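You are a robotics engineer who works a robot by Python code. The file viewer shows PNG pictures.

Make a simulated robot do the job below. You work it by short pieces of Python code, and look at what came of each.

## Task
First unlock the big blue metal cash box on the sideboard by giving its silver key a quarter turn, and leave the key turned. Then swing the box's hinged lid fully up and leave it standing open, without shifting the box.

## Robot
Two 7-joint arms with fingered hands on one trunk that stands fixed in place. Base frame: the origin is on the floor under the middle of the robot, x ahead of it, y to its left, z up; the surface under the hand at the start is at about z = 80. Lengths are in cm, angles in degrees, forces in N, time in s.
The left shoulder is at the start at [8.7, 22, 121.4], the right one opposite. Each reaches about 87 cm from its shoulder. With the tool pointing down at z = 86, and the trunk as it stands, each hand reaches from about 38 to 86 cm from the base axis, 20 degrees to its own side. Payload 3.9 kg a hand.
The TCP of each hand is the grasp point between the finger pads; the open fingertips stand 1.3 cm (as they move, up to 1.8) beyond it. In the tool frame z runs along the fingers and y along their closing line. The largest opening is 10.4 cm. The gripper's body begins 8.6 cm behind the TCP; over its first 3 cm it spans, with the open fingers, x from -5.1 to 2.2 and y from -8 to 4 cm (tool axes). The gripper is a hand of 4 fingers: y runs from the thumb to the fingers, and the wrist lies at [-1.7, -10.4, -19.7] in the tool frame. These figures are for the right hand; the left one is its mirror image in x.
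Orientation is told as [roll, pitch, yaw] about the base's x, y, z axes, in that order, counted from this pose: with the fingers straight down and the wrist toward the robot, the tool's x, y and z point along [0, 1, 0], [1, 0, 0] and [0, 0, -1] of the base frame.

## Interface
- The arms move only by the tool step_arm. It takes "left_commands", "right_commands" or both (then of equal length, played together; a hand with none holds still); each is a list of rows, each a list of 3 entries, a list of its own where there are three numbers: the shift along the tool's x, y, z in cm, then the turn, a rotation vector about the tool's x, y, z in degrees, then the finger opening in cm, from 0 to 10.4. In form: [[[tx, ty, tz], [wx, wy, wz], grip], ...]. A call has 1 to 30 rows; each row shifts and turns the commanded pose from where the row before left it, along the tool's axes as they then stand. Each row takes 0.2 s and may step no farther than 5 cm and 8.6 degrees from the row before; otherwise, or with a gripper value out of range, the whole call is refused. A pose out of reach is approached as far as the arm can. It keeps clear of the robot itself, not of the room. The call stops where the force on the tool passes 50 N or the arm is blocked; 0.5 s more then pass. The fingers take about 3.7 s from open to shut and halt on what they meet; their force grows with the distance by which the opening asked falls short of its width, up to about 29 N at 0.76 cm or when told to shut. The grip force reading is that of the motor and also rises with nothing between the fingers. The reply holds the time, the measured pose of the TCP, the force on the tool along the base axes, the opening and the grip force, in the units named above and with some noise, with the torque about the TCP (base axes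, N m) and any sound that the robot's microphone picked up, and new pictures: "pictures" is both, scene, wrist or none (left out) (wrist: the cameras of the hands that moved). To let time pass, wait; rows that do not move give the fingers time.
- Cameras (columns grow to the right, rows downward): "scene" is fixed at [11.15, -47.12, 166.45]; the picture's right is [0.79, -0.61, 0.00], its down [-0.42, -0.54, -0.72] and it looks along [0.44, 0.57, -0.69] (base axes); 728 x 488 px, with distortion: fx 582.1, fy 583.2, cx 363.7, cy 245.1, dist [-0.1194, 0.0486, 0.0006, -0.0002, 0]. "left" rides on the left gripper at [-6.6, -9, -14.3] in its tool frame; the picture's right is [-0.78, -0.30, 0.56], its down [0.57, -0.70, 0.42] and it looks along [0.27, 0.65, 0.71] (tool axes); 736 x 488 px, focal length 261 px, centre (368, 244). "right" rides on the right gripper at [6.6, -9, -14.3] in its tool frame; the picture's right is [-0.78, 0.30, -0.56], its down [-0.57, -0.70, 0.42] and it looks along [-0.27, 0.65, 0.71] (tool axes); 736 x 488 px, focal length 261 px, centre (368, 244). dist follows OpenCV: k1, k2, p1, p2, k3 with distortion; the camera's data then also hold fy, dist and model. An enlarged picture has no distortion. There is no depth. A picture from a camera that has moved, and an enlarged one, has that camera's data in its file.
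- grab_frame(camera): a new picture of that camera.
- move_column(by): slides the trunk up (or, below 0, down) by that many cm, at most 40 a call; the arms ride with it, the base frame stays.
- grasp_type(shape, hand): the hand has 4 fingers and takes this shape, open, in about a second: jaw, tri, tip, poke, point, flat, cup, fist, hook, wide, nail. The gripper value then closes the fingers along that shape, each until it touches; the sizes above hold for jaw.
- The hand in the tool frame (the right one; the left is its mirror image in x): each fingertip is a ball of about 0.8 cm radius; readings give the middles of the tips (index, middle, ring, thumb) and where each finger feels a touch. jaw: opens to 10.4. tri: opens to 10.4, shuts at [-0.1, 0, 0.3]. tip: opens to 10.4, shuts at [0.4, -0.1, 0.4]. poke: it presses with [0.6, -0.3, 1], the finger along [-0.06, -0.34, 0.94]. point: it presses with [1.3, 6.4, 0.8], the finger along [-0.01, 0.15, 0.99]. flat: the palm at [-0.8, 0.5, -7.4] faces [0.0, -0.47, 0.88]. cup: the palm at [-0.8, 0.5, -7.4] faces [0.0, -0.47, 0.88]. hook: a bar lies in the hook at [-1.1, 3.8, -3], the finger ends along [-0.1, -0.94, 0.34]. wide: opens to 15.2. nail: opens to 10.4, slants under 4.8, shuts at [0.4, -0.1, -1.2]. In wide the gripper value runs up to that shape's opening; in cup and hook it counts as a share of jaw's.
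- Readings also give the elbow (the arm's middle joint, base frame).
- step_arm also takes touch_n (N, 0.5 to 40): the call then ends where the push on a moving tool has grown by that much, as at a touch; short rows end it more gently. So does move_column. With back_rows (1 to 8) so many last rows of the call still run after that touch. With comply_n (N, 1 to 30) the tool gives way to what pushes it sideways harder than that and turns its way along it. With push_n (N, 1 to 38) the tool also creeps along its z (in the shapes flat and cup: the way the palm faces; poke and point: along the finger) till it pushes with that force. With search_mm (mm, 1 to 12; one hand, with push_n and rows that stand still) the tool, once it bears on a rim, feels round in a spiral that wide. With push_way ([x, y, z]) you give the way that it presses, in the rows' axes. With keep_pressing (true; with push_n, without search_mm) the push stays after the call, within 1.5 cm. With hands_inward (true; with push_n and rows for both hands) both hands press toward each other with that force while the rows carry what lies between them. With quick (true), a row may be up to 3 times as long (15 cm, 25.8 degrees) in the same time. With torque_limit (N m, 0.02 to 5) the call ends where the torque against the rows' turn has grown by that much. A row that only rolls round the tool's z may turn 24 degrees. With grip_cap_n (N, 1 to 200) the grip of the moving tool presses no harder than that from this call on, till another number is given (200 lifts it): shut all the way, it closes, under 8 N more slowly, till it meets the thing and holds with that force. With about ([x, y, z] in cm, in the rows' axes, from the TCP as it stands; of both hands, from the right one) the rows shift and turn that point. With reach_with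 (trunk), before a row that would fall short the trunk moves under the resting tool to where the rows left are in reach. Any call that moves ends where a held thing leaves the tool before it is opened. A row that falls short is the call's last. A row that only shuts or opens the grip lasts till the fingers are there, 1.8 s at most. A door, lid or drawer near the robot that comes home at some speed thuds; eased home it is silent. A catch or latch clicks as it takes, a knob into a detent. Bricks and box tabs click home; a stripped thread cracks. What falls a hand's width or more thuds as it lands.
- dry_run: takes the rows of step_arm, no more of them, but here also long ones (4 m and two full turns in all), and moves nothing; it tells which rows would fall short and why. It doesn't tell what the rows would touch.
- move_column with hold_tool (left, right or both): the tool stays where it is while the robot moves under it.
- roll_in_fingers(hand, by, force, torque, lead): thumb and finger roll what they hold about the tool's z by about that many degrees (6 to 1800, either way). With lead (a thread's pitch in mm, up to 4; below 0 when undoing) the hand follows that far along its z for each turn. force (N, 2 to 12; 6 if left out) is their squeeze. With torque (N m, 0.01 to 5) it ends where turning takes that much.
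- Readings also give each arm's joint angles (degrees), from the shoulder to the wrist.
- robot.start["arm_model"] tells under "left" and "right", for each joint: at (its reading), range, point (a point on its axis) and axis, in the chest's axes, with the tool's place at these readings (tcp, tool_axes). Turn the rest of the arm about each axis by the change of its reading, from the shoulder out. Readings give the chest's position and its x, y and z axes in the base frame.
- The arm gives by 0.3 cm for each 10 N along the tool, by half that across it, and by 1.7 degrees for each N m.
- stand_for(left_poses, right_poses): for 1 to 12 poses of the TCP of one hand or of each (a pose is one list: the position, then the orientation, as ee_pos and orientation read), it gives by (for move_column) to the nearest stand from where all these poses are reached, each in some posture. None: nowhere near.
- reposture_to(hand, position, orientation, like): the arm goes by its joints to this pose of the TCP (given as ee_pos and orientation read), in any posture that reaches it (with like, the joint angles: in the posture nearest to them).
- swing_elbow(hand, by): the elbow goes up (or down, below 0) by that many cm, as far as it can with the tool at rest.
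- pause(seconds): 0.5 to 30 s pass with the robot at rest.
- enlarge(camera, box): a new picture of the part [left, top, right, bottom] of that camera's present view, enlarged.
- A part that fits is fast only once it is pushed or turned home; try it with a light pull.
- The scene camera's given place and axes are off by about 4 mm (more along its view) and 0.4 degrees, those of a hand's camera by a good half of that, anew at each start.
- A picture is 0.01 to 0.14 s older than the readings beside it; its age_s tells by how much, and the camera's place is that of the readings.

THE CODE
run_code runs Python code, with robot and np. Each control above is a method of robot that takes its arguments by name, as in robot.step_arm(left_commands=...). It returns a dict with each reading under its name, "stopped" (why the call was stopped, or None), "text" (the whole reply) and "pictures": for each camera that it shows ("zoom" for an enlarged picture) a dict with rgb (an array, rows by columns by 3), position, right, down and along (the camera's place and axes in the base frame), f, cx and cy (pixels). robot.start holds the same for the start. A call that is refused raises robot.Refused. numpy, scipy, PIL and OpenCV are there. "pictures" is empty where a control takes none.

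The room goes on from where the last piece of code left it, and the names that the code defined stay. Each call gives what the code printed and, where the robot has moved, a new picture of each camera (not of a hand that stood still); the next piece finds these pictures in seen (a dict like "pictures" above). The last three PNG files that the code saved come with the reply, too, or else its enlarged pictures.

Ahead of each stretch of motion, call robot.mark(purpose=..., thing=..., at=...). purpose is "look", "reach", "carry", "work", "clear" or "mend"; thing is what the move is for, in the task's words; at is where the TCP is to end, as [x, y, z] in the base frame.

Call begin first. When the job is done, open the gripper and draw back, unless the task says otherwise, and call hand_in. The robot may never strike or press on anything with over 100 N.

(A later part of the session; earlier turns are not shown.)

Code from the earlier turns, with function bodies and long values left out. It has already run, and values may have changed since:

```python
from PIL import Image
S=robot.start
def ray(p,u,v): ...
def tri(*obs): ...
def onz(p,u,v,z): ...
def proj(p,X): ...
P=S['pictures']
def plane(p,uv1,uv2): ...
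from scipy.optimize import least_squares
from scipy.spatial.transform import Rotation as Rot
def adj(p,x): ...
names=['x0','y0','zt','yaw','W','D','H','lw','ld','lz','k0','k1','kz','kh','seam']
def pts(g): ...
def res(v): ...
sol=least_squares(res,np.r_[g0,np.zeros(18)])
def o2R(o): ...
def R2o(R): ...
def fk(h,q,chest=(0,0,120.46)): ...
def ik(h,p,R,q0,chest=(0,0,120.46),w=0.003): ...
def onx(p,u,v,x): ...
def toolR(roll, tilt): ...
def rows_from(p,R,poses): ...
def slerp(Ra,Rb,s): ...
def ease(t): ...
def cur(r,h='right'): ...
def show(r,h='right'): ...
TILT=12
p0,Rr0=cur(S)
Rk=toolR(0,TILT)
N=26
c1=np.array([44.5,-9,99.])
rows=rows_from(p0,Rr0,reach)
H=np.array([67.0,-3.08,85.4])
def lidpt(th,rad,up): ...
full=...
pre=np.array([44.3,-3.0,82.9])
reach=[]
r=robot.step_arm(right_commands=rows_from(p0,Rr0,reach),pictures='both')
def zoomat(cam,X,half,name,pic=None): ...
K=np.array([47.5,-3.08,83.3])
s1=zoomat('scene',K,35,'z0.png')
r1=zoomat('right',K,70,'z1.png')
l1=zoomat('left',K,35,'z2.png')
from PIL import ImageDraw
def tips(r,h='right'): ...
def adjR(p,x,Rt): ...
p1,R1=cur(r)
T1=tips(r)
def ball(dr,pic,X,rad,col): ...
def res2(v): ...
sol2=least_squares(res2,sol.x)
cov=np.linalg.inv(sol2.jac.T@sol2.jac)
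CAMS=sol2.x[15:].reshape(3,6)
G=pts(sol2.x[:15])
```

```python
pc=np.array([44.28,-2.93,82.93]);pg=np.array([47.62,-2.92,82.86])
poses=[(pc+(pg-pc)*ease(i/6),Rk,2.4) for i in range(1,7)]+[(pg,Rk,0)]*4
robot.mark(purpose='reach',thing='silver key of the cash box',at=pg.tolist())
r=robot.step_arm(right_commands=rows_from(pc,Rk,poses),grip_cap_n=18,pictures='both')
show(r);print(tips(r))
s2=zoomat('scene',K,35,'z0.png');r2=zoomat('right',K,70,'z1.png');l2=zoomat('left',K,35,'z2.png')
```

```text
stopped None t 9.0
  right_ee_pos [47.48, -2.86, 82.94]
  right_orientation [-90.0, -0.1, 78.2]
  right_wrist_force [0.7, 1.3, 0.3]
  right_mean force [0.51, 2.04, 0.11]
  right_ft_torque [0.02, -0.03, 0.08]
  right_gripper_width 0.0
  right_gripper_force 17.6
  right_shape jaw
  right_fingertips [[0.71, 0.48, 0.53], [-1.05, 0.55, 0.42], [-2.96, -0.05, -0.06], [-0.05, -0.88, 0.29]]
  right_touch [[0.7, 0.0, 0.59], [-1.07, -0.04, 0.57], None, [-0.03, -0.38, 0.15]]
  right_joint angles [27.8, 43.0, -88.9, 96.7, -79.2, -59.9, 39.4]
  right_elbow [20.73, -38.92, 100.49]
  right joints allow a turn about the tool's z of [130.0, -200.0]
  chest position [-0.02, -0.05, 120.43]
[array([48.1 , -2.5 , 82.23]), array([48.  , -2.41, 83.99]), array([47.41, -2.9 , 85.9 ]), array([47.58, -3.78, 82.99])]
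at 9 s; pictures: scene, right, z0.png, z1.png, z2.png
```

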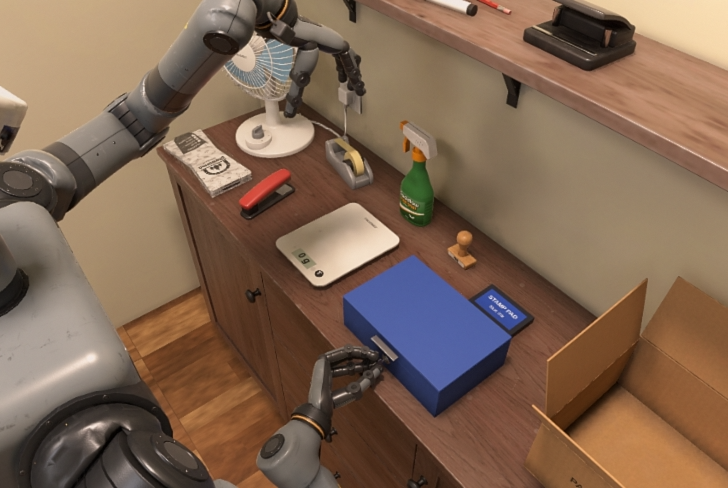

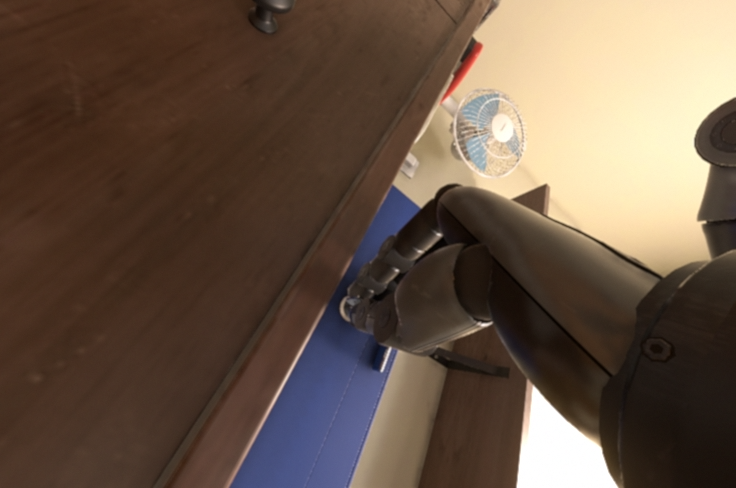

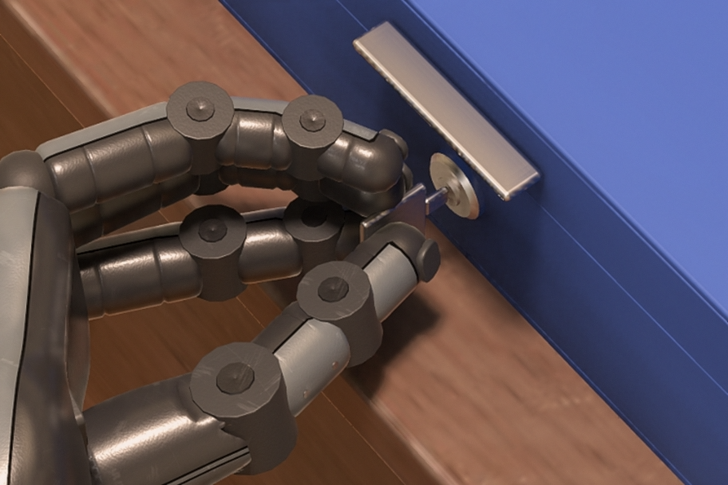

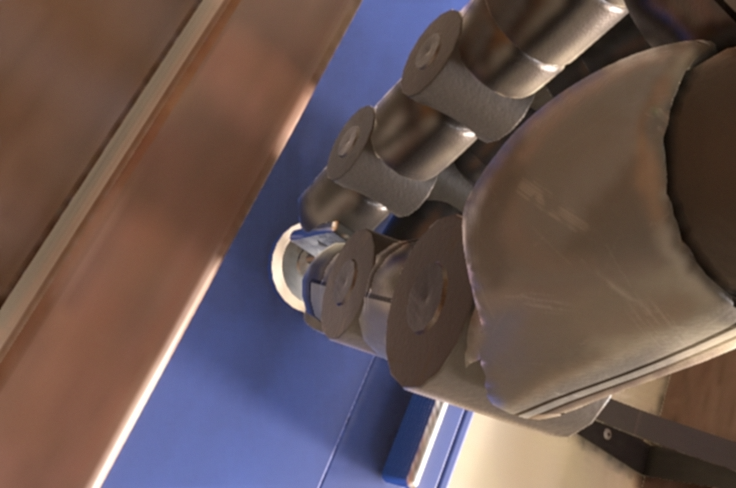

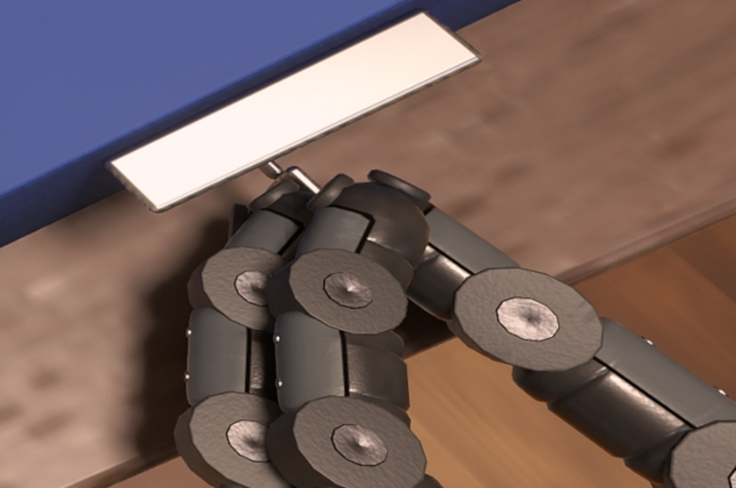

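```python
kt=np.array([-0.1,-0.19,0.37])
pg=np.array([47.55,-2.9,82.9]);A0=pg+Rk@kt;print(A0)
def keypose(roll):
    R=toolR(roll,TILT);return (A0-R@kt,R,0)
poses=[keypose(90*ease(i/20)) for i in range(1,21)]
robot.mark(purpose='work',thing='silver key: quarter turn',at=poses[-1][0].round(2).tolist())
r=robot.step_arm(right_commands=rows_from(pg,Rk,poses),torque_limit=0.25,pictures='both')
show(r);print(r['text'][:400]);print(tips(r))
s2=zoomat('scene',K,35,'z0.png');r2=zoomat('right',K,70,'z1.png');l2=zoomat('left',K,35,'z2.png')
```

```text
[47.87 -3.16 83.  ]
stopped None t 13.1
  right_ee_pos [47.49, -3.16, 83.3]
  right_orientation [-1.2, -78.2, 1.2]
  right_wrist_force [-0.2, -0.7, -5.2]
  right_ft_torque [-0.04, -0.07, -0.05]
  right_gripper_width 0.0
  right_gripper_force 18.2
  right_shape jaw
  right_fingertips [[0.74, 0.36, 0.38], [-1.09, 0.58, 0.43], [-2.96, -0.05, -0.06], [-0.05, -0.88, 0.29]]
  right_touch [[0.66, -0.1, 0.46], [-1.23, 0.03, 0.48], None, [0.08, -0.36, 0.11]]
  right_joint angles [20.6, 27.7, -82.6, 75.3, -92.2, -90.8, 131.0]
  right_elbow [18.17, -32.57, 95.17]
  right joints allow a turn about the tool's z of [60.0, -280.0]
  chest position [-0.01, -0.08, 120.41]
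clock: 13.1
left_ee_pos: [54.12, 17.83, 122.36]
left_orientation: [0.0, 0.0, 0.1]
left_wrist_force: [0.0, -0.1, 0.0]
left_ft_torque: [0.01, 0.0, 0.02]
left_gripper_width: 10.39
left_gripper_force: 0.0
left_shape: jaw
left_fingertips: [[-1.28, 5.87, 0.33], [1.1, 6.02, 0.48], [3.53, 5.99, 0.06], [-0.04, -6.02, 0.19]]
left_joint angles: [58.5, 51.1, -17.2, 121.8, 58.6, -115.2, 53.8]
left_elbow: [31.0
[array([47.94, -2.42, 83.57]), array([48.03, -4.25, 83.78]), array([47.42, -6.12, 83.28]), array([47.59, -3.21, 82.38])]
at 13 s; pictures: scene, right, z0.png, z1.png, z2.png
```

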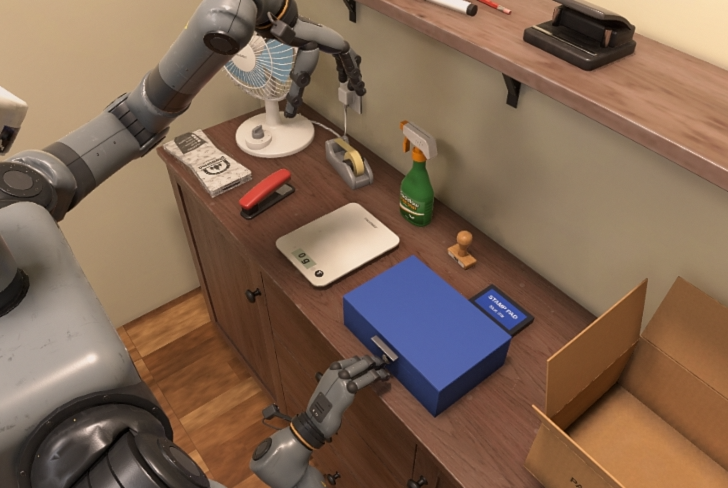

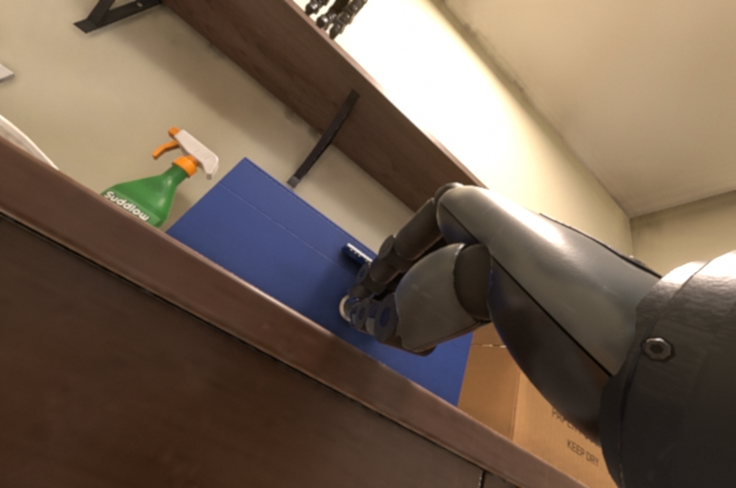

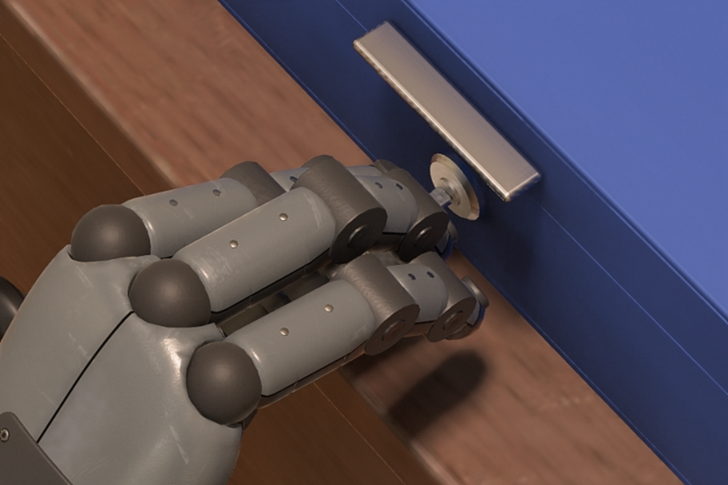

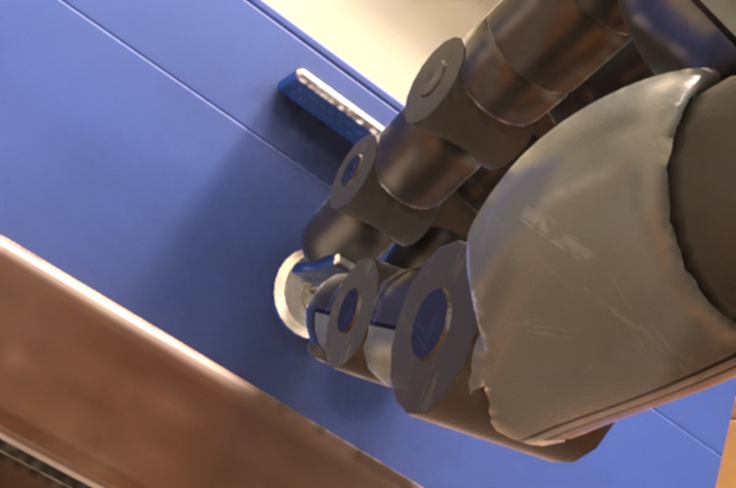

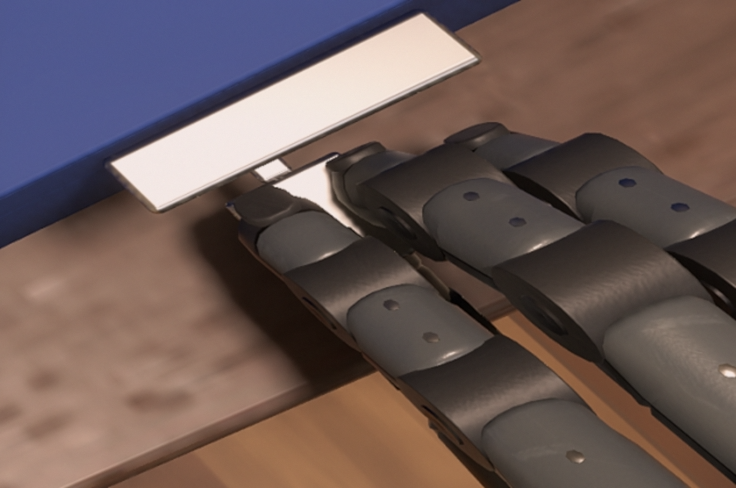

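```python
pa_,Ra_,_=keypose(90)
poses=[]
for i in range(1,6):
    p_,R_,_=keypose(90+8*i/5);poses.append((p_+[0,0,-0.08*i/5],R_,0))
r=robot.step_arm(right_commands=rows_from(pa_,Ra_,poses),torque_limit=0.1,pictures='none')
show(r);print(r['text'][-300:]);print(tips(r))
cmd=poses[-1][:2]
K=np.array([48.5,-3.16,83.0])
s2=zoomat('scene',K,20,'z0.png');r2=zoomat('right',K,40,'z1.png');l2=zoomat('left',K,25,'z2.png')
```

```text
stopped None t 14.5
  right_ee_pos [47.5, -3.2, 83.28]
  right_orientation [33.5, -75.8, -33.0]
  right_wrist_force [-1.7, -1.3, -0.4]
  right_ft_torque [-0.09, -0.1, -0.08]
  right_gripper_width 0.0
  right_gripper_force 18.0
  right_shape jaw
  right_fingertips [[0.74, 0.36, 0.38], [-1.09, 0.58, 0.43], [-2.96, -0.05, -0.06], [-0.05, -0.88, 0.29]]
  right_touch [[0.66, -0.1, 0.54], [-1.2, 0.1, 0.52], None, [0.02, -0.44, 0.09]]
  right_joint angles [19.4, 25.8, -81.3, 73.9, -91.3, -92.6, 138.0]
  right_elbow [17.68, -31.73, 95.0]
  right joints allow a turn about the tool's z of [50.0, -290.0]
  chest position [-0.03, -0.06, 120.42]
 [19.4, 25.8, -81.3, 73.9, -91.3, -92.6, 138.0]
right_elbow: [17.68, -31.73, 95.0]
right joints allow a turn about the tool's z of: [50.0, -290.0]
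trunk travel left (down, up): [-65.8, 28.2]
chest position: [-0.03, -0.06, 120.42]
chest axes: [[1.0, 0.0, -0.0001], [0.0, 1.0, 0.0], [0.0001, 0.0, 1.0]]
[array([47.95, -2.51, 83.65]), array([48.03, -4.35, 83.61]), array([47.41, -6.13, 82.84]), array([47.6 , -3.13, 82.36])]
at 15 s; pictures: scene, right, z0.png, z1.png, z2.png
```

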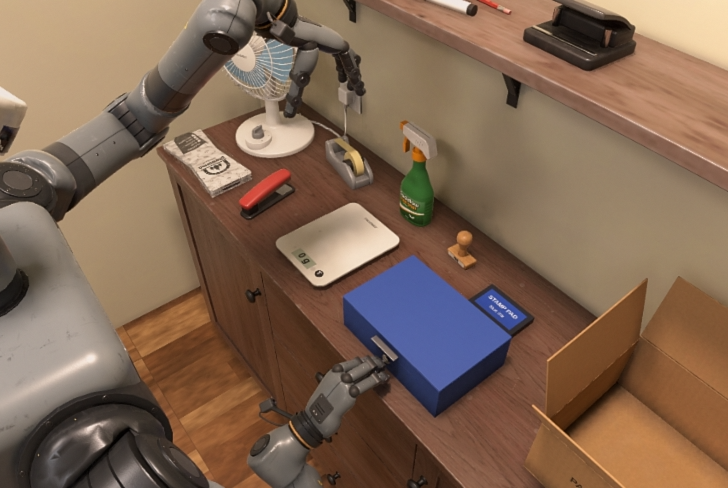

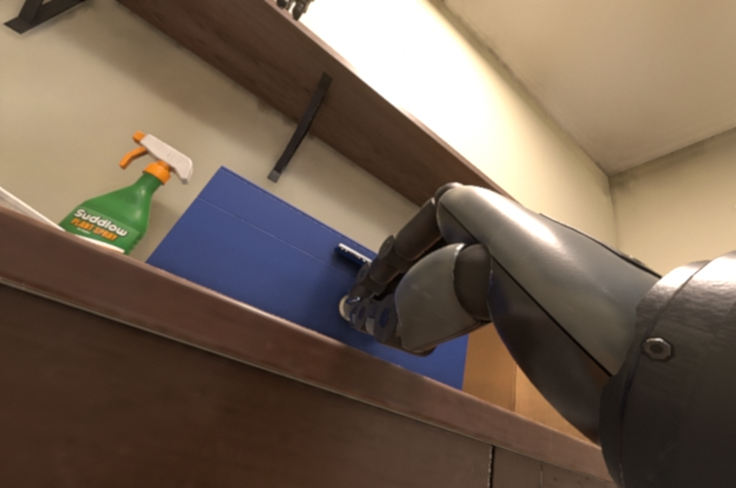

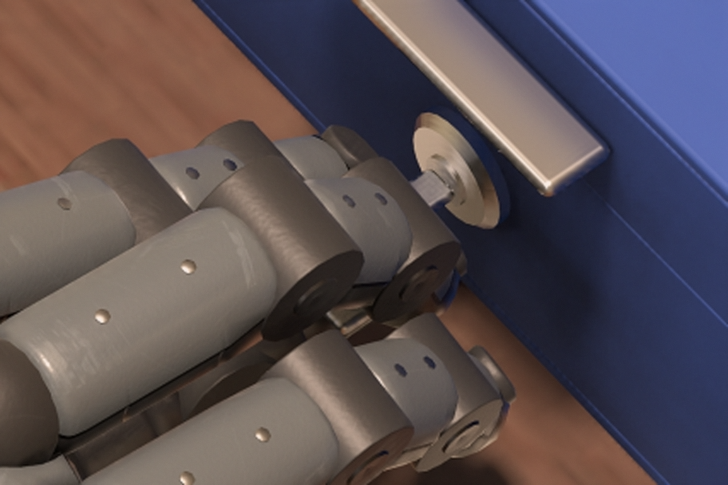

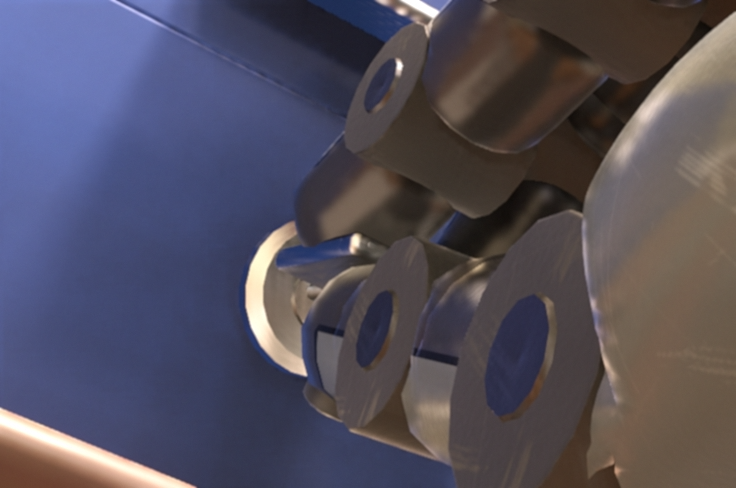

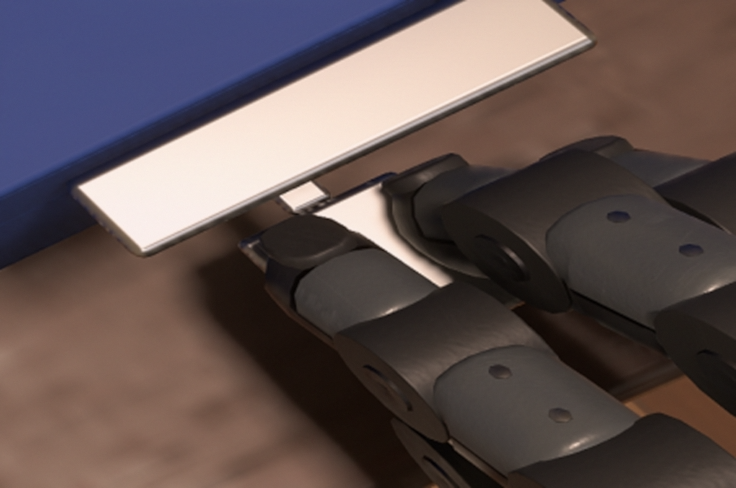

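```python
p2,R2=cur(r)
rr=adjR(r2,CAMS[1],R2)
X=onx(rr,357,243,47.1);print('key edge',X,'angle',90+np.degrees(np.arctan2(X[2]-83.0,X[1]+3.18)))
sc=adj(seen['scene'],CAMS[0]);rc=adjR(seen['right'],CAMS[1],R2);lc=adj(P['left'],CAMS[2]);rc0=adj(P['right'],CAMS[1])
def line2(n1,n2,y): return np.linalg.solve(np.array([n1[0],n2[0],[0,1,0]]),[n1[1],n2[1],y])
print('shelf top edge',line2(plane(sc,(385,0),(727,172)),plane(rc,(272,0),(520,200)),-5))
print('shelf low edge',line2(plane(sc,(358,0),(727,190)),plane(lc,(372,0),(140,235)),10))
print('flap near',tri((sc,549,358),(rc0,316,376)),'far',tri((sc,647,278),(rc0,383,241)))
def tipmodel(g): return np.array([[.87,.8+.5*g,.4],[-1.1,.83+.5*g,.45],[-3.05,.86+.5*g,.03],[-.06,-1.02-.48*g,.3]])
Rb=o2R([0,-90,0])
def handR(pitch,psi): return Rot.from_euler('y',pitch,degrees=True).as_matrix()@Rot.from_euler('z',psi,degrees=True).as_matrix()@Rb
def bythumb(T,R,g): return (np.array(T)-R@tipmodel(g)[3],R,g)
from scipy.interpolate import CubicSpline
Rl=handR(20,12)
pc,Rc=cmd
T0=pc+Rc@tipmodel(1.0)[3]
way=np.array([T0,[46.3,-3.15,81.95],[45.4,-3.2,83.1],[45.8,-3.2,84.6],[47.3,-3.2,85.3],[49.2,-3.2,85.4]])
sl=np.r_[0,np.cumsum(np.linalg.norm(np.diff(way,axis=0),axis=1))];sp=CubicSpline(sl/sl[-1],way)
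tolip=[(pc,Rc,1.0)]*2
M=16
for i in range(1,M+1):
    s=ease(i/M)
    tolip.append(bythumb(sp(s),slerp(Rc,Rl,min(1,s/0.85)),float(np.interp(s,[0,.15,.5],[1,1,2.7]))))
for p_,R_,g in tolip: print(round(g,1),[ (p_+R_@t).round(1).tolist() for t in tipmodel(g)])
H=np.array([67.0,-3.2,85.4])
def lidpose(th,g,u=-17.78,n=0.3):
    Ry=Rot.from_euler('y',th,degrees=True).as_matrix()
    return bythumb(H+Ry@np.array([u,0,n]),handR(th+np.interp(th,[0,90],[20,5]),np.interp(th,[0,90],[12,35])),g)
q=np.array(r['right_joint angles'])
for th in range(0,121,10):
    p_,R_,g=lidpose(th,2.1);q,er=ik('right',p_,R_,q);J=fk('right',q)[2]
    Ry=Rot.from_euler('y',th,degrees=True).as_matrix()
    print(th,q.round(0),round(er,2),'elbow',J[3].round(0),'wrist',J[5].round(0),[(Ry.T@(p_+R_@t-H)-[-16.83,0,2.85])[[0,2]].round(1).tolist() for t in tipmodel(g)[:3]])
print(robot.dry_run(right_commands=rows_from(pc,Rc,tolip[1::2]+[lidpose(th,2.1) for th in range(0,116,10)]))['text'])
```

```text
key edge [47.1  -2.19 82.73] angle 74.48863166943002
shelf top edge [ 68.16  -5.   132.81]
shelf low edge [ 67.88  10.   131.13]
flap near (array([ 54.14, -27.12, 105.42]), array([1.71, 1.71])) far (array([ 74.46, -28.39, 105.79]), array([2.4, 2.4]))
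1.0 [[48.2, -2.4, 84.5], [48.3, -4.4, 84.2], [47.9, -6.3, 84.1], [47.5, -2.9, 81.7]]
1.0 [[48.2, -2.4, 84.5], [48.3, -4.4, 84.2], [47.9, -6.3, 84.1], [47.5, -2.9, 81.7]]
1.0 [[48.1, -2.4, 84.5], [48.2, -4.4, 84.2], [47.8, -6.3, 84.1], [47.4, -3.0, 81.7]]
1.0 [[47.9, -2.5, 84.5], [48.0, -4.4, 84.2], [47.6, -6.4, 84.1], [47.2, -3.0, 81.7]]
1.0 [[47.5, -2.5, 84.5], [47.6, -4.5, 84.3], [47.3, -6.4, 84.2], [46.8, -3.1, 81.7]]
1.0 [[47.1, -2.5, 84.7], [47.2, -4.5, 84.5], [46.9, -6.5, 84.4], [46.3, -3.1, 81.9]]
1.4 [[46.7, -2.6, 85.5], [46.9, -4.5, 85.2], [46.6, -6.5, 85.1], [45.9, -3.2, 82.3]]
1.8 [[46.4, -2.6, 86.4], [46.6, -4.5, 86.2], [46.4, -6.5, 86.1], [45.5, -3.2, 82.9]]
2.2 [[46.5, -2.6, 87.5], [46.7, -4.5, 87.3], [46.5, -6.5, 87.2], [45.4, -3.2, 83.6]]
2.7 [[46.9, -2.5, 88.6], [47.2, -4.5, 88.4], [47.0, -6.5, 88.4], [45.6, -3.2, 84.3]]
2.7 [[47.4, -2.5, 89.1], [47.7, -4.4, 89.0], [47.6, -6.4, 89.0], [46.1, -3.2, 84.8]]
2.7 [[48.1, -2.4, 89.4], [48.4, -4.3, 89.3], [48.4, -6.3, 89.3], [46.7, -3.2, 85.2]]
2.7 [[48.8, -2.3, 89.6], [49.2, -4.3, 89.4], [49.2, -6.3, 89.4], [47.4, -3.2, 85.3]]
2.7 [[49.5, -2.3, 89.6], [49.9, -4.2, 89.5], [49.9, -6.2, 89.5], [48.0, -3.2, 85.4]]
2.7 [[50.0, -2.3, 89.6], [50.4, -4.2, 89.5], [50.4, -6.2, 89.5], [48.5, -3.2, 85.4]]
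2.7 [[50.3, -2.3, 89.6], [50.8, -4.2, 89.5], [50.8, -6.2, 89.5], [48.9, -3.2, 85.4]]
2.7 [[50.6, -2.3, 89.6], [51.0, -4.2, 89.5], [51.0, -6.2, 89.5], [49.1, -3.2, 85.4]]
2.7 [[50.6, -2.3, 89.6], [51.1, -4.2, 89.5], [51.1, -6.2, 89.5], [49.2, -3.2, 85.4]]
0 [ 25.  41. -82.  94. -86. -76. 134.] 0.0 elbow [ 20. -38. 100.] wrist [28. -9. 84.] [[0.3, 1.1], [0.7, 1.0], [0.7, 1.0]]
10 [ 26.  48. -80. 105. -76. -69. 129.] 0.0 elbow [ 20. -41. 102.] wrist [ 29. -10.  90.] [[0.1, 1.2], [0.7, 1.0], [0.8, 1.0]]
20 [ 28.  53. -77. 115. -62. -63. 123.] 0.0 elbow [ 21. -42. 104.] wrist [ 30. -11.  96.] [[-0.0, 1.2], [0.6, 1.1], [0.8, 1.0]]
30 [ 32.  57. -74. 121. -46. -58. 118.] 0.0 elbow [ 22. -44. 107.] wrist [ 33. -11. 101.] [[-0.2, 1.3], [0.5, 1.1], [0.8, 1.1]]
40 [ 38.  60. -72. 125. -28. -54. 114.] 0.0 elbow [ 23. -44. 109.] wrist [ 36. -12. 106.] [[-0.3, 1.3], [0.5, 1.1], [0.8, 1.1]]
50 [ 46.  63. -70. 125.  -9. -50. 110.] 0.0 elbow [ 25. -44. 112.] wrist [ 40. -13. 111.] [[-0.5, 1.3], [0.4, 1.2], [0.8, 1.1]]
60 [ 54.  64. -69. 122.  11. -46. 105.] 0.0 elbow [ 27. -44. 115.] wrist [ 45. -14. 114.] [[-0.6, 1.3], [0.3, 1.2], [0.8, 1.1]]
70 [ 62.  63. -70. 115.  31. -42.  98.] 0.0 elbow [ 29. -43. 118.] wrist [ 50. -15. 117.] [[-0.8, 1.3], [0.3, 1.2], [0.9, 1.2]]
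80 [ 68.  60. -70. 106.  52. -41.  87.] 0.0 elbow [ 31. -41. 119.] wrist [ 55. -15. 118.] [[-0.9, 1.3], [0.2, 1.3], [0.9, 1.2]]
90 [ 71.  53. -68.  94.  72. -44.  73.] 0.0 elbow [ 33. -38. 120.] wrist [ 60. -16. 119.] [[-1.1, 1.4], [0.1, 1.3], [0.9, 1.2]]
100 [ 75.  43. -64.  74.  86. -54.  60.] 0.0 elbow [ 36. -33. 119.] wrist [ 66. -16. 120.] [[-1.1, 1.4], [0.1, 1.3], [0.9, 1.2]]
110 [ 82.  25. -60.  39.  95. -66.  43.] 0.01 elbow [ 38. -24. 120.] wrist [ 72. -16. 120.] [[-1.1, 1.4], [0.1, 1.3], [0.9, 1.2]]
120 [ 85.  16. -52.  21.  91. -72.  38.] 4.03 elbow [ 38. -19. 120.] wrist [ 73. -16. 118.] [[-1.1, 1.4], [0.1, 1.3], [0.9, 1.2]]
every row is in reach
right fingertips at the last pose, as now bent (base frame): [[75.7, -2.5, 101.3], [75.5, -4.0, 100.3], [74.6, -5.7, 99.9], [74.4, -3.1, 101.6]]
at 15 s; pictures: scene
```

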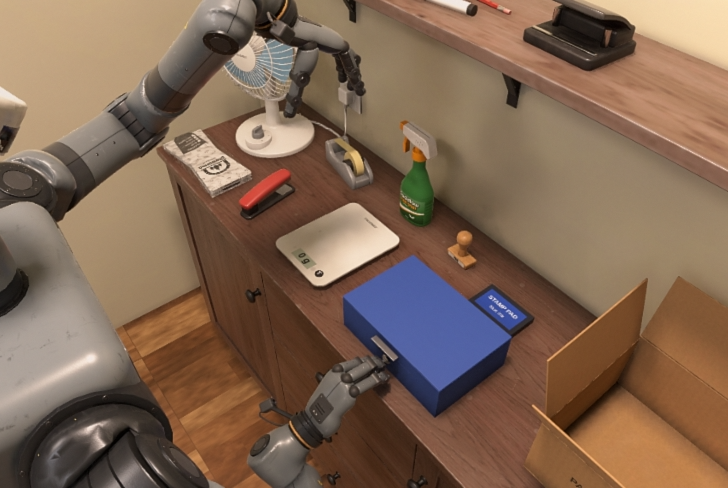

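```python
def drawkey(dr,pic,ang,col,y0=-3.19):
    t=np.radians(ang);e=np.array([0,-np.sin(t),np.cos(t)])
    c0=np.array([47.05,y0,83.0]);c1_=np.array([49.0,y0,83.0])
    dr.line([tuple(proj(pic,X)) for X in (c0+1.13*e,c1_+1.13*e,c1_-1.13*e,c0-1.13*e,c0+1.13*e)],fill=col)
def drawfix(dr,pic,y0=-3.19):
    dr.line([tuple(proj(pic,np.array([50.1,y0+1.08*np.cos(t),83+1.08*np.sin(t)]))) for t in np.linspace(0,6.29,40)],fill='yellow')
    dr.line([tuple(proj(pic,G[k]+[0,y0+3.08,0])) for k in('lFL','lFR','lBR','lBL','lFL')],fill='yellow')
for i,pic in enumerate([adj(s2,CAMS[0]),rr,adj(l2,CAMS[2])]):
    im=Image.fromarray(pic['rgb']);dr=ImageDraw.Draw(im)
    drawkey(dr,pic,90,'lime');drawkey(dr,pic,75,'red');drawfix(dr,pic)
    im.save(f'z{i}.png')
```

```text
at 15 s; pictures: z0.png, z1.png, z2.png
```

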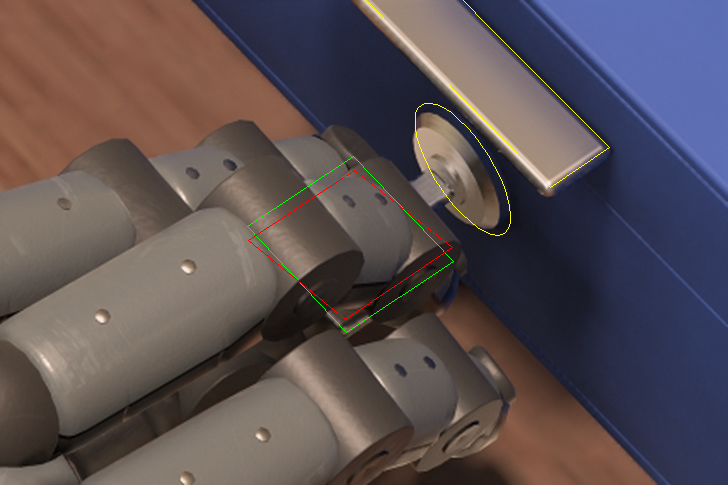

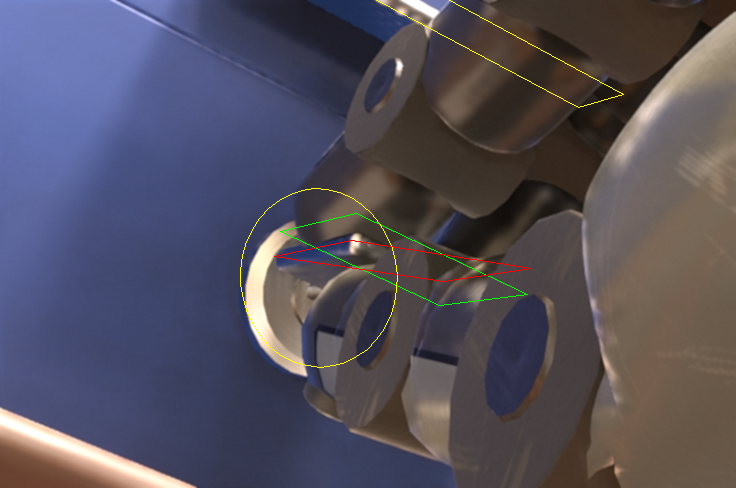

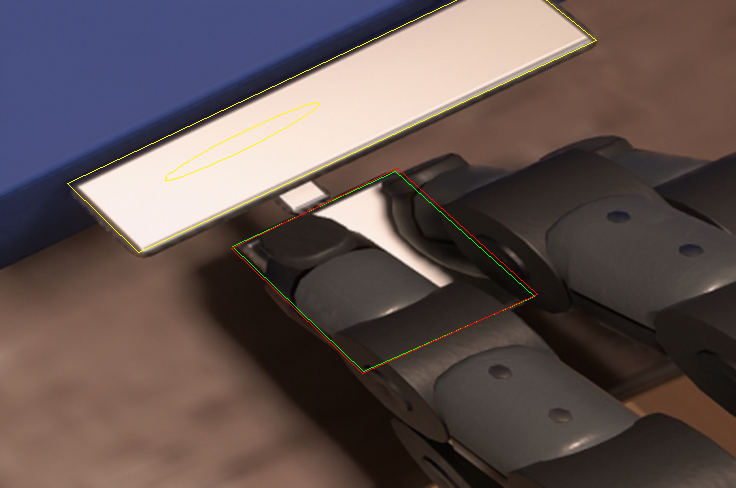

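```python
Ta=np.array([45.6,-3.15,82.2]);Ra=slerp(Rc,Rl,0.2)
out=[(pc,Rc,1.0)]*2
for i in range(1,6):
    s=ease(i/5);T=T0+(Ta-T0)*np.array([s,s,s*s])
    out.append(bythumb(T,slerp(Rc,Ra,s),1.0))
robot.mark(purpose='clear',thing='silver key',at=out[-1][0].round(2).tolist())
r=robot.step_arm(right_commands=rows_from(pc,Rc,out),pictures='none');show(r)
if r['stopped'] is None:
    B=[Ta,np.array([45.0,-3.2,85.2]),np.array([46.0,-3.2,85.25]),np.array([49.22,-3.2,85.25])]
    go=[]
    for i in range(1,13):
        s=ease(i/12);T=(1-s)**3*B[0]+3*s*(1-s)**2*B[1]+3*s*s*(1-s)*B[2]+s**3*B[3]
        go.append(bythumb(T,slerp(Ra,Rl,min(1,s/.9)),float(np.interp(i,[0,1,6],[1,1,2.7]))))
    robot.mark(purpose='reach',thing="lip of the cash box's lid",at=go[-1][0].round(2).tolist())
    r=robot.step_arm(right_commands=rows_from(*out[-1][:2],go),touch_n=3,pictures='none');show(r);print(tips(r))
    cmd=go[-1][:2];print(cmd[0])
K=np.array([49.3,-3.2,85.8])
s2=zoomat('scene',K,35,'z0.png');r2=zoomat('right',K,60,'z1.png');l2=zoomat('left',K,35,'z2.png')
```

```text
stopped None t 17.2
  right_ee_pos [45.65, -3.13, 83.71]
  right_orientation [28.9, -74.9, -25.8]
  right_wrist_force [1.0, -1.0, 1.4]
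  right_ft_torque [-0.05, 0.02, 0.06]
  right_gripper_width 1.01
  right_gripper_force 0.1
  right_shape jaw
  right_fingertips [[0.85, 1.3, 0.39], [-1.13, 1.26, 0.48], [-3.09, 1.27, -0.06], [-0.02, -1.37, 0.34]]
  right_joint angles [18.4, 29.8, -82.7, 79.9, -92.0, -91.2, 136.5]
  right_elbow [17.17, -33.41, 95.36]
  right joints allow a turn about the tool's z of [50.0, -290.0]
  chest position [-0.03, -0.04, 120.41]
stopped None t 20.8
  right_ee_pos [49.91, -3.22, 87.44]
  right_orientation [13.0, -70.1, -1.0]
  right_wrist_force [0.1, -0.9, -0.6]
  right_ft_torque [0.0, 0.0, -0.02]
  right_gripper_width 2.64
  right_gripper_force 0.1
  right_shape jaw
  right_fingertips [[0.91, 2.1, 0.38], [-1.06, 2.15, 0.37], [-3.14, 2.1, 0.02], [-0.06, -2.19, 0.34]]
  right_joint angles [25.3, 41.1, -82.3, 92.8, -85.7, -76.7, 134.6]
  right_elbow [20.14, -38.23, 99.81]
  right joints allow a turn about the tool's z of [110.0, -200.0]
  chest position [-0.03, -0.06, 120.41]
[array([50.8 , -2.26, 89.36]), array([51.19, -4.19, 89.26]), array([51.25, -6.3 , 89.17]), array([49.49, -3.19, 85.26])]
[49.72 -3.2  87.53]
at 21 s; pictures: scene, right, z0.png, z1.png, z2.png
```

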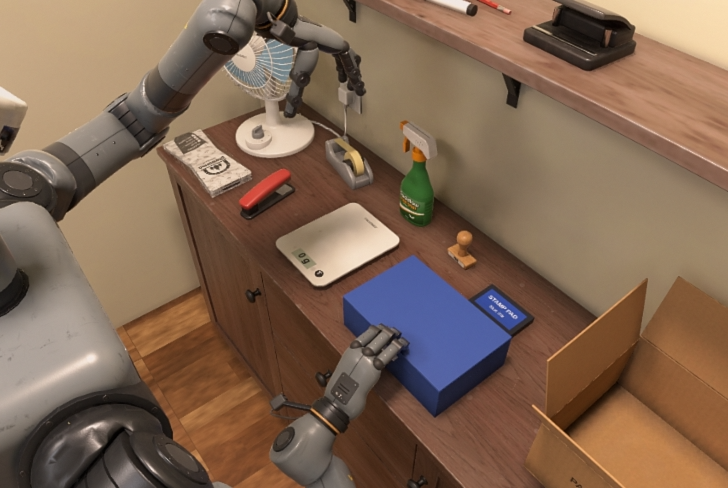

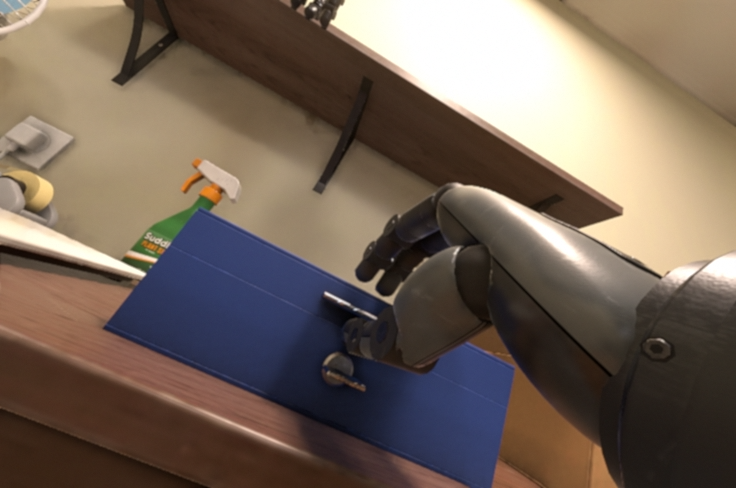

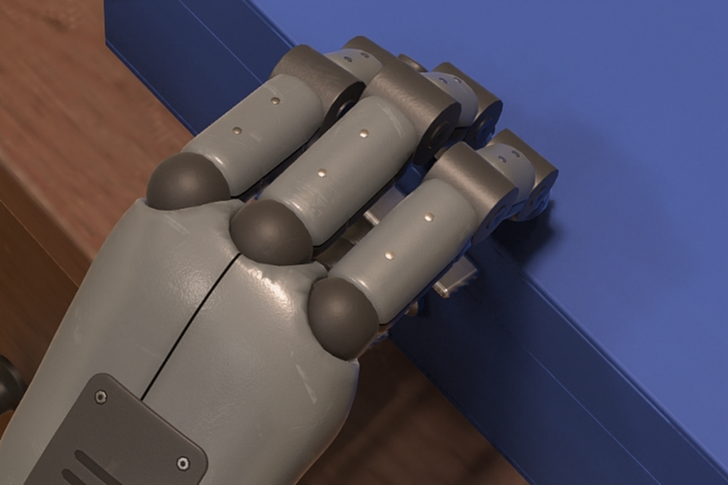

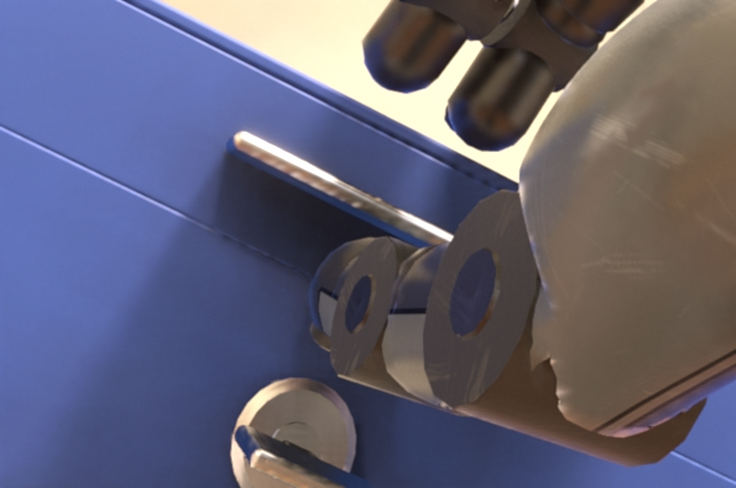

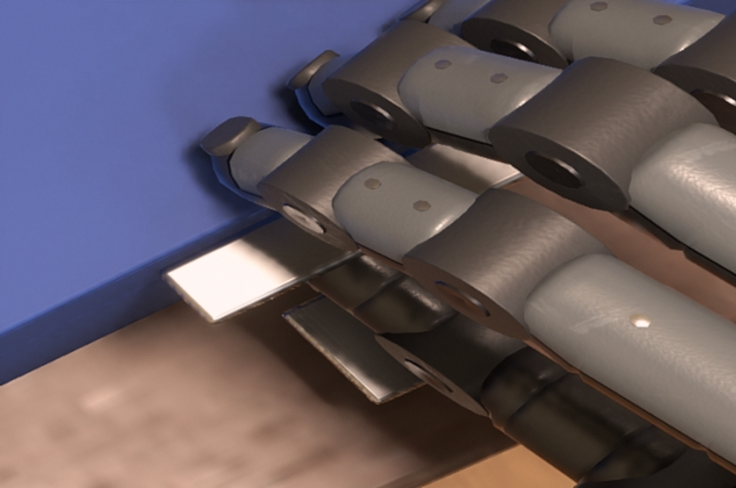

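```python
rk=zoomat('right',np.array([47.5,-3.2,83]),35,'zk.png');rk=adjR(rk,CAMS[1],cur(r)[1])
pc=cmd[0]+[0.1,0,-0.03];Rc=cmd[1]
up=[]
for i in range(1,25):
    t=i/24;th=30*(t*t/0.36 if t<.2 else (t-.1)/.9)
    up.append(lidpose(th,2.7 if i<8 else 2.3,u=-17.7,n=float(np.interp(i,[0,4],[-.15,.3]))))
robot.mark(purpose='work',thing="cash box's lid: swing up",at=up[-1][0].round(2).tolist())
r=robot.step_arm(right_commands=rows_from(pc,Rc,up),touch_n=5,pictures='none');show(r);print(tips(r))
cmd=up[-1][:2];print(cmd[0])
K=tips(r)[3]
s2=zoomat('scene',np.array([58,-5,89]),75,'z0.png');r2=zoomat('right',K,60,'z1.png');l2=zoomat('left',np.array([56,0,90]),110,'z2.png')
```

```text
stopped None t 26.1
  right_ee_pos [53.02, -3.19, 96.16]
  right_orientation [19.5, -45.1, 0.0]
  right_wrist_force [0.3, -1.0, -1.8]
  right_ft_torque [0.0, -0.03, 0.01]
  right_gripper_width 2.33
  right_gripper_force 0.0
  right_shape jaw
  right_fingertips [[0.96, 1.93, 0.4], [-1.17, 2.0, 0.37], [-3.1, 2.03, -0.04], [-0.03, -2.0, 0.27]]
  right_touch [None, None, None, [0.06, -1.31, 0.04]]
  right_joint angles [31.9, 56.2, -73.5, 121.2, -46.2, -58.1, 117.3]
  right_elbow [21.58, -43.26, 106.31]
  right joints allow a turn about the tool's z of [120.0, -60.0]
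  chest position [-0.02, -0.05, 120.45]
[array([54.42, -2.15, 97.49]), array([54.96, -4.17, 97.05]), array([55.16, -6.13, 96.89]), array([51.8 , -3.13, 94.56])]
[53.11 -3.24 96.23]
at 26 s; pictures: scene, right, z0.png, z1.png, z2.png
```

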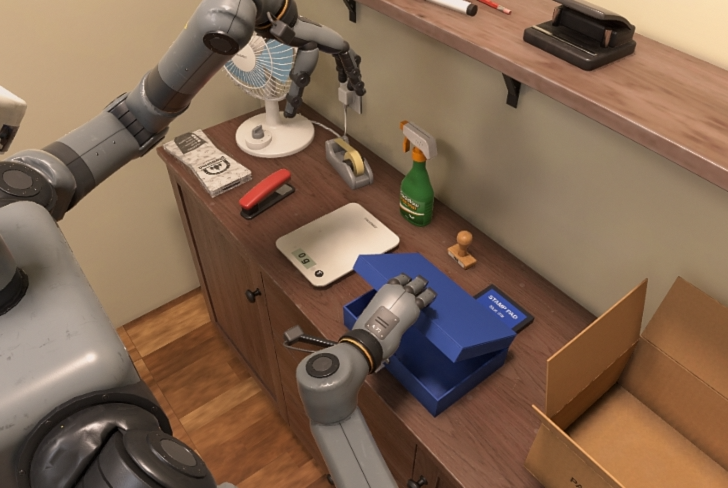

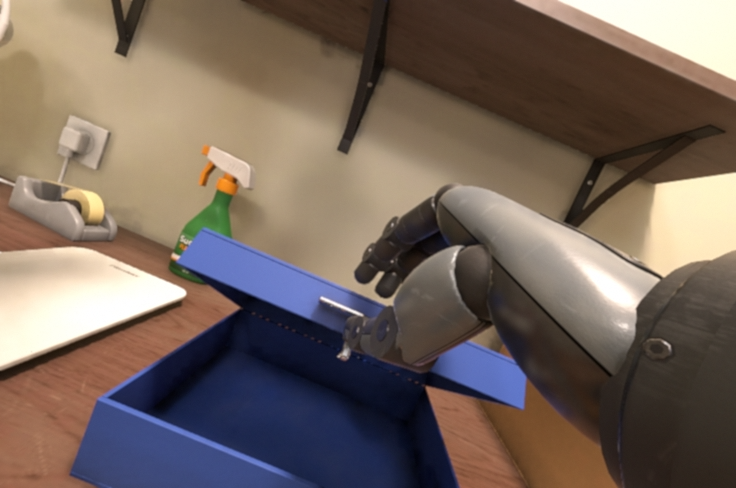

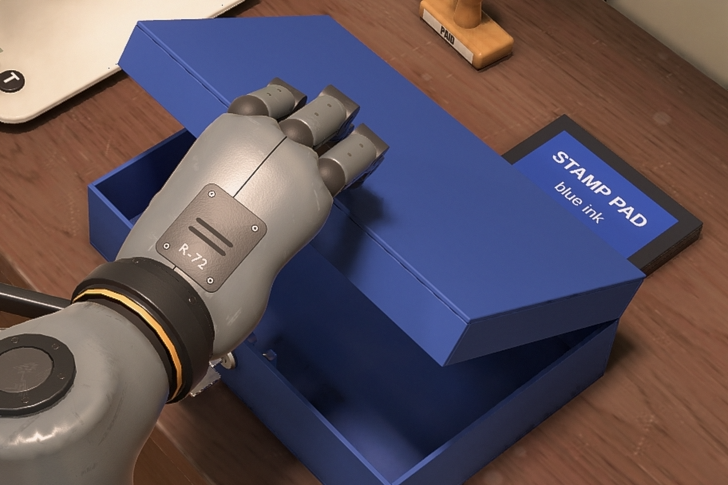

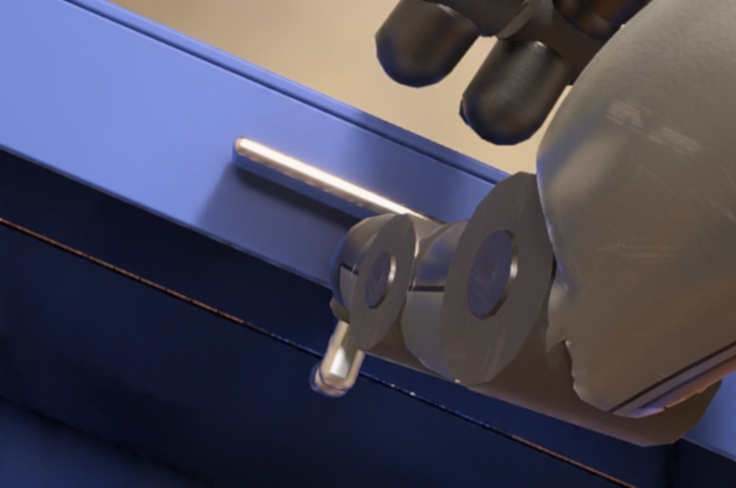

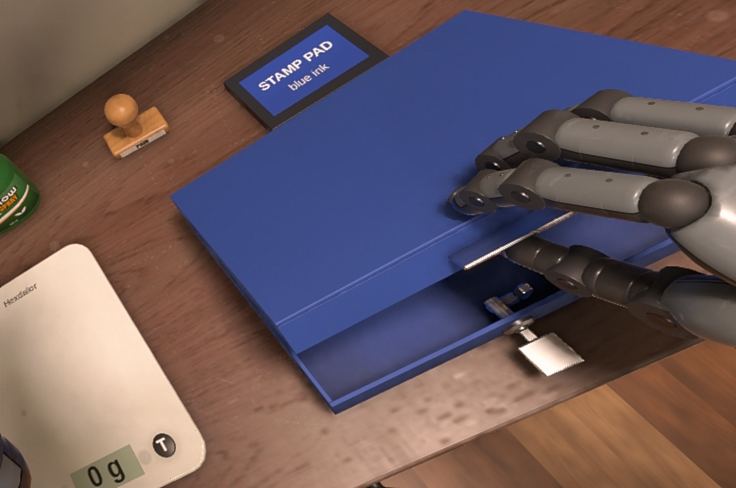

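```python
ss=adj(s2,CAMS[0]);ll=adj(l2,CAMS[2])
def lidpts(th,hx,hz,dx=0,dy=-.11,zt=88.2,zs=85.42):
    Hh=np.array([hx,0,hz]);Ry=Rot.from_euler('y',th,degrees=True).as_matrix();Q={}
    for k in('FLt','FRt','BLt','BRt'):
        Q[k]=np.r_[G[k][:2],zt];Q[k[:2]+'s']=np.r_[G[k][:2],zs]
    Q['lFL']=G['lFL'];Q['lFR']=G['lFR']
    return {k:Hh+Ry@(v-Hh)+[dx,dy,0] for k,v in Q.items()}
ob=[(ss,'FLt',138,20),(ss,'FLs',118,64),(ss,'BLt',330,15),(ss,'BRt',646,277),(ss,'FRt',468,321),(ss,'FRs',444,366),(ss,'BRs',620,318),(ll,'BLt',171,197),(ll,'BRt',465,10),(ll,'FLt',277,324),(ll,'FLs',298,354),(ll,'lFL',463,267)]
fit=least_squares(lambda v:np.concatenate([proj(p_,lidpts(v[0],v[1],v[2],0,v[3],88.16,v[4])[k])-[u,w] for p_,k,u,w in ob]),[30,67,85.4,-.1,85.4])
print(fit.x,np.sqrt(np.diag(np.linalg.inv(fit.jac.T@fit.jac))),fit.fun)
th,hx,hz=fit.x[:3];Hh=np.array([hx,0,hz]);Ry=Rot.from_euler('y',th,degrees=True).as_matrix()
p_,R_=cur(r)
print('closed-frame tips',[Hh+Ry.T@(t-Hh) for t in tips(r)],'touch',Hh+Ry.T@(p_+R_@np.array(r['right_touch'][3])-Hh))
print('body',proj(ss,G['FLb']+[0,-.11,0]),proj(ss,np.r_[G['FLb'][:2],85.42]+[0,-.11,0]))
im=Image.fromarray(rk['rgb']);dr=ImageDraw.Draw(im);drawkey(dr,rk,90,'lime');drawfix(dr,rk);im.save('zk.png')
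```

```text
[30.16 66.91 85.18 -0.07 85.38] [0.13 0.08 0.06 0.02 0.04] [ 0.39  1.21  0.37 -0.2   0.2   1.47  0.12  0.14 -0.23 -0.86 -3.52  0.14
  0.34 -0.13 -0.98 -2.77  2.12  0.2  -0.93 -0.38 -1.54 -1.45  0.73 -0.09]
closed-frame tips [array([49.93, -2.15, 89.55]), array([50.61, -4.17, 89.44]), array([50.87, -6.13, 89.4 ]), array([49.13, -3.13, 85.69])] touch [49.07 -3.12 86.42]
body [ 90.18 241.72] [ 87.85 184.75]
at 26 s; pictures: zk.png
```

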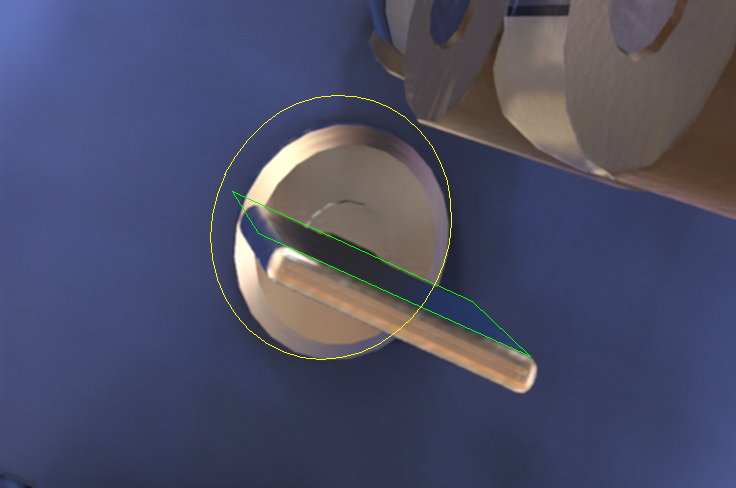

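```python
pc,Rc=cmd
H=np.array([66.98,-3.2,85.28])
up=[]
for i in range(1,31):
    up.append(lidpose(30+59*i/30,2.3 if i<5 else 1.9,u=-17.66,n=.42))
robot.mark(purpose='work',thing="cash box's lid: swing up",at=up[-1][0].round(2).tolist())
r=robot.step_arm(right_commands=rows_from(pc+[-.04,0,0],Rc,up),touch_n=3.5,pictures='none');show(r);print(tips(r))
cmd=up[-1][:2];print(cmd[0])
K=tips(r)[3]
s2=zoomat('scene',np.array([60,-5,92]),100,'z0.png');r2=zoomat('right',K,60,'z1.png');l2=zoomat('left',np.array([60,0,92]),130,'z2.png')
```

```text
stopped None t 33.6
  right_ee_pos [69.01, -3.31, 103.15]
  right_orientation [34.6, 4.3, -0.3]
  right_wrist_force [0.9, -1.0, 0.6]
  right_ft_torque [-0.02, -0.02, 0.02]
  right_gripper_width 1.56
  right_gripper_force 0.5
  right_shape jaw
  right_fingertips [[0.83, 1.43, 0.4], [-1.15, 1.67, 0.37], [-3.08, 1.66, 0.13], [0.03, -1.8, 0.32]]
  right_touch [None, None, [-3.01, 1.04, 0.08], [-0.64, -1.92, 1.15]]
  right_joint angles [71.9, 54.8, -70.0, 95.6, 69.8, -42.3, 76.0]
  right_elbow [32.72, -38.75, 119.87]
  right joints allow a turn about the tool's z of [100.0, -90.0]
  chest position [-0.01, -0.07, 120.45]
[array([ 70.45,  -2.41, 103.18]), array([ 70.6 ,  -4.05, 102.07]), array([ 70.51,  -5.78, 101.17]), array([ 67.2 ,  -3.09, 103.04])]
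[ 69.04  -3.32 103.08]
at 34 s; pictures: scene, right, z0.png, z1.png, z2.png
```

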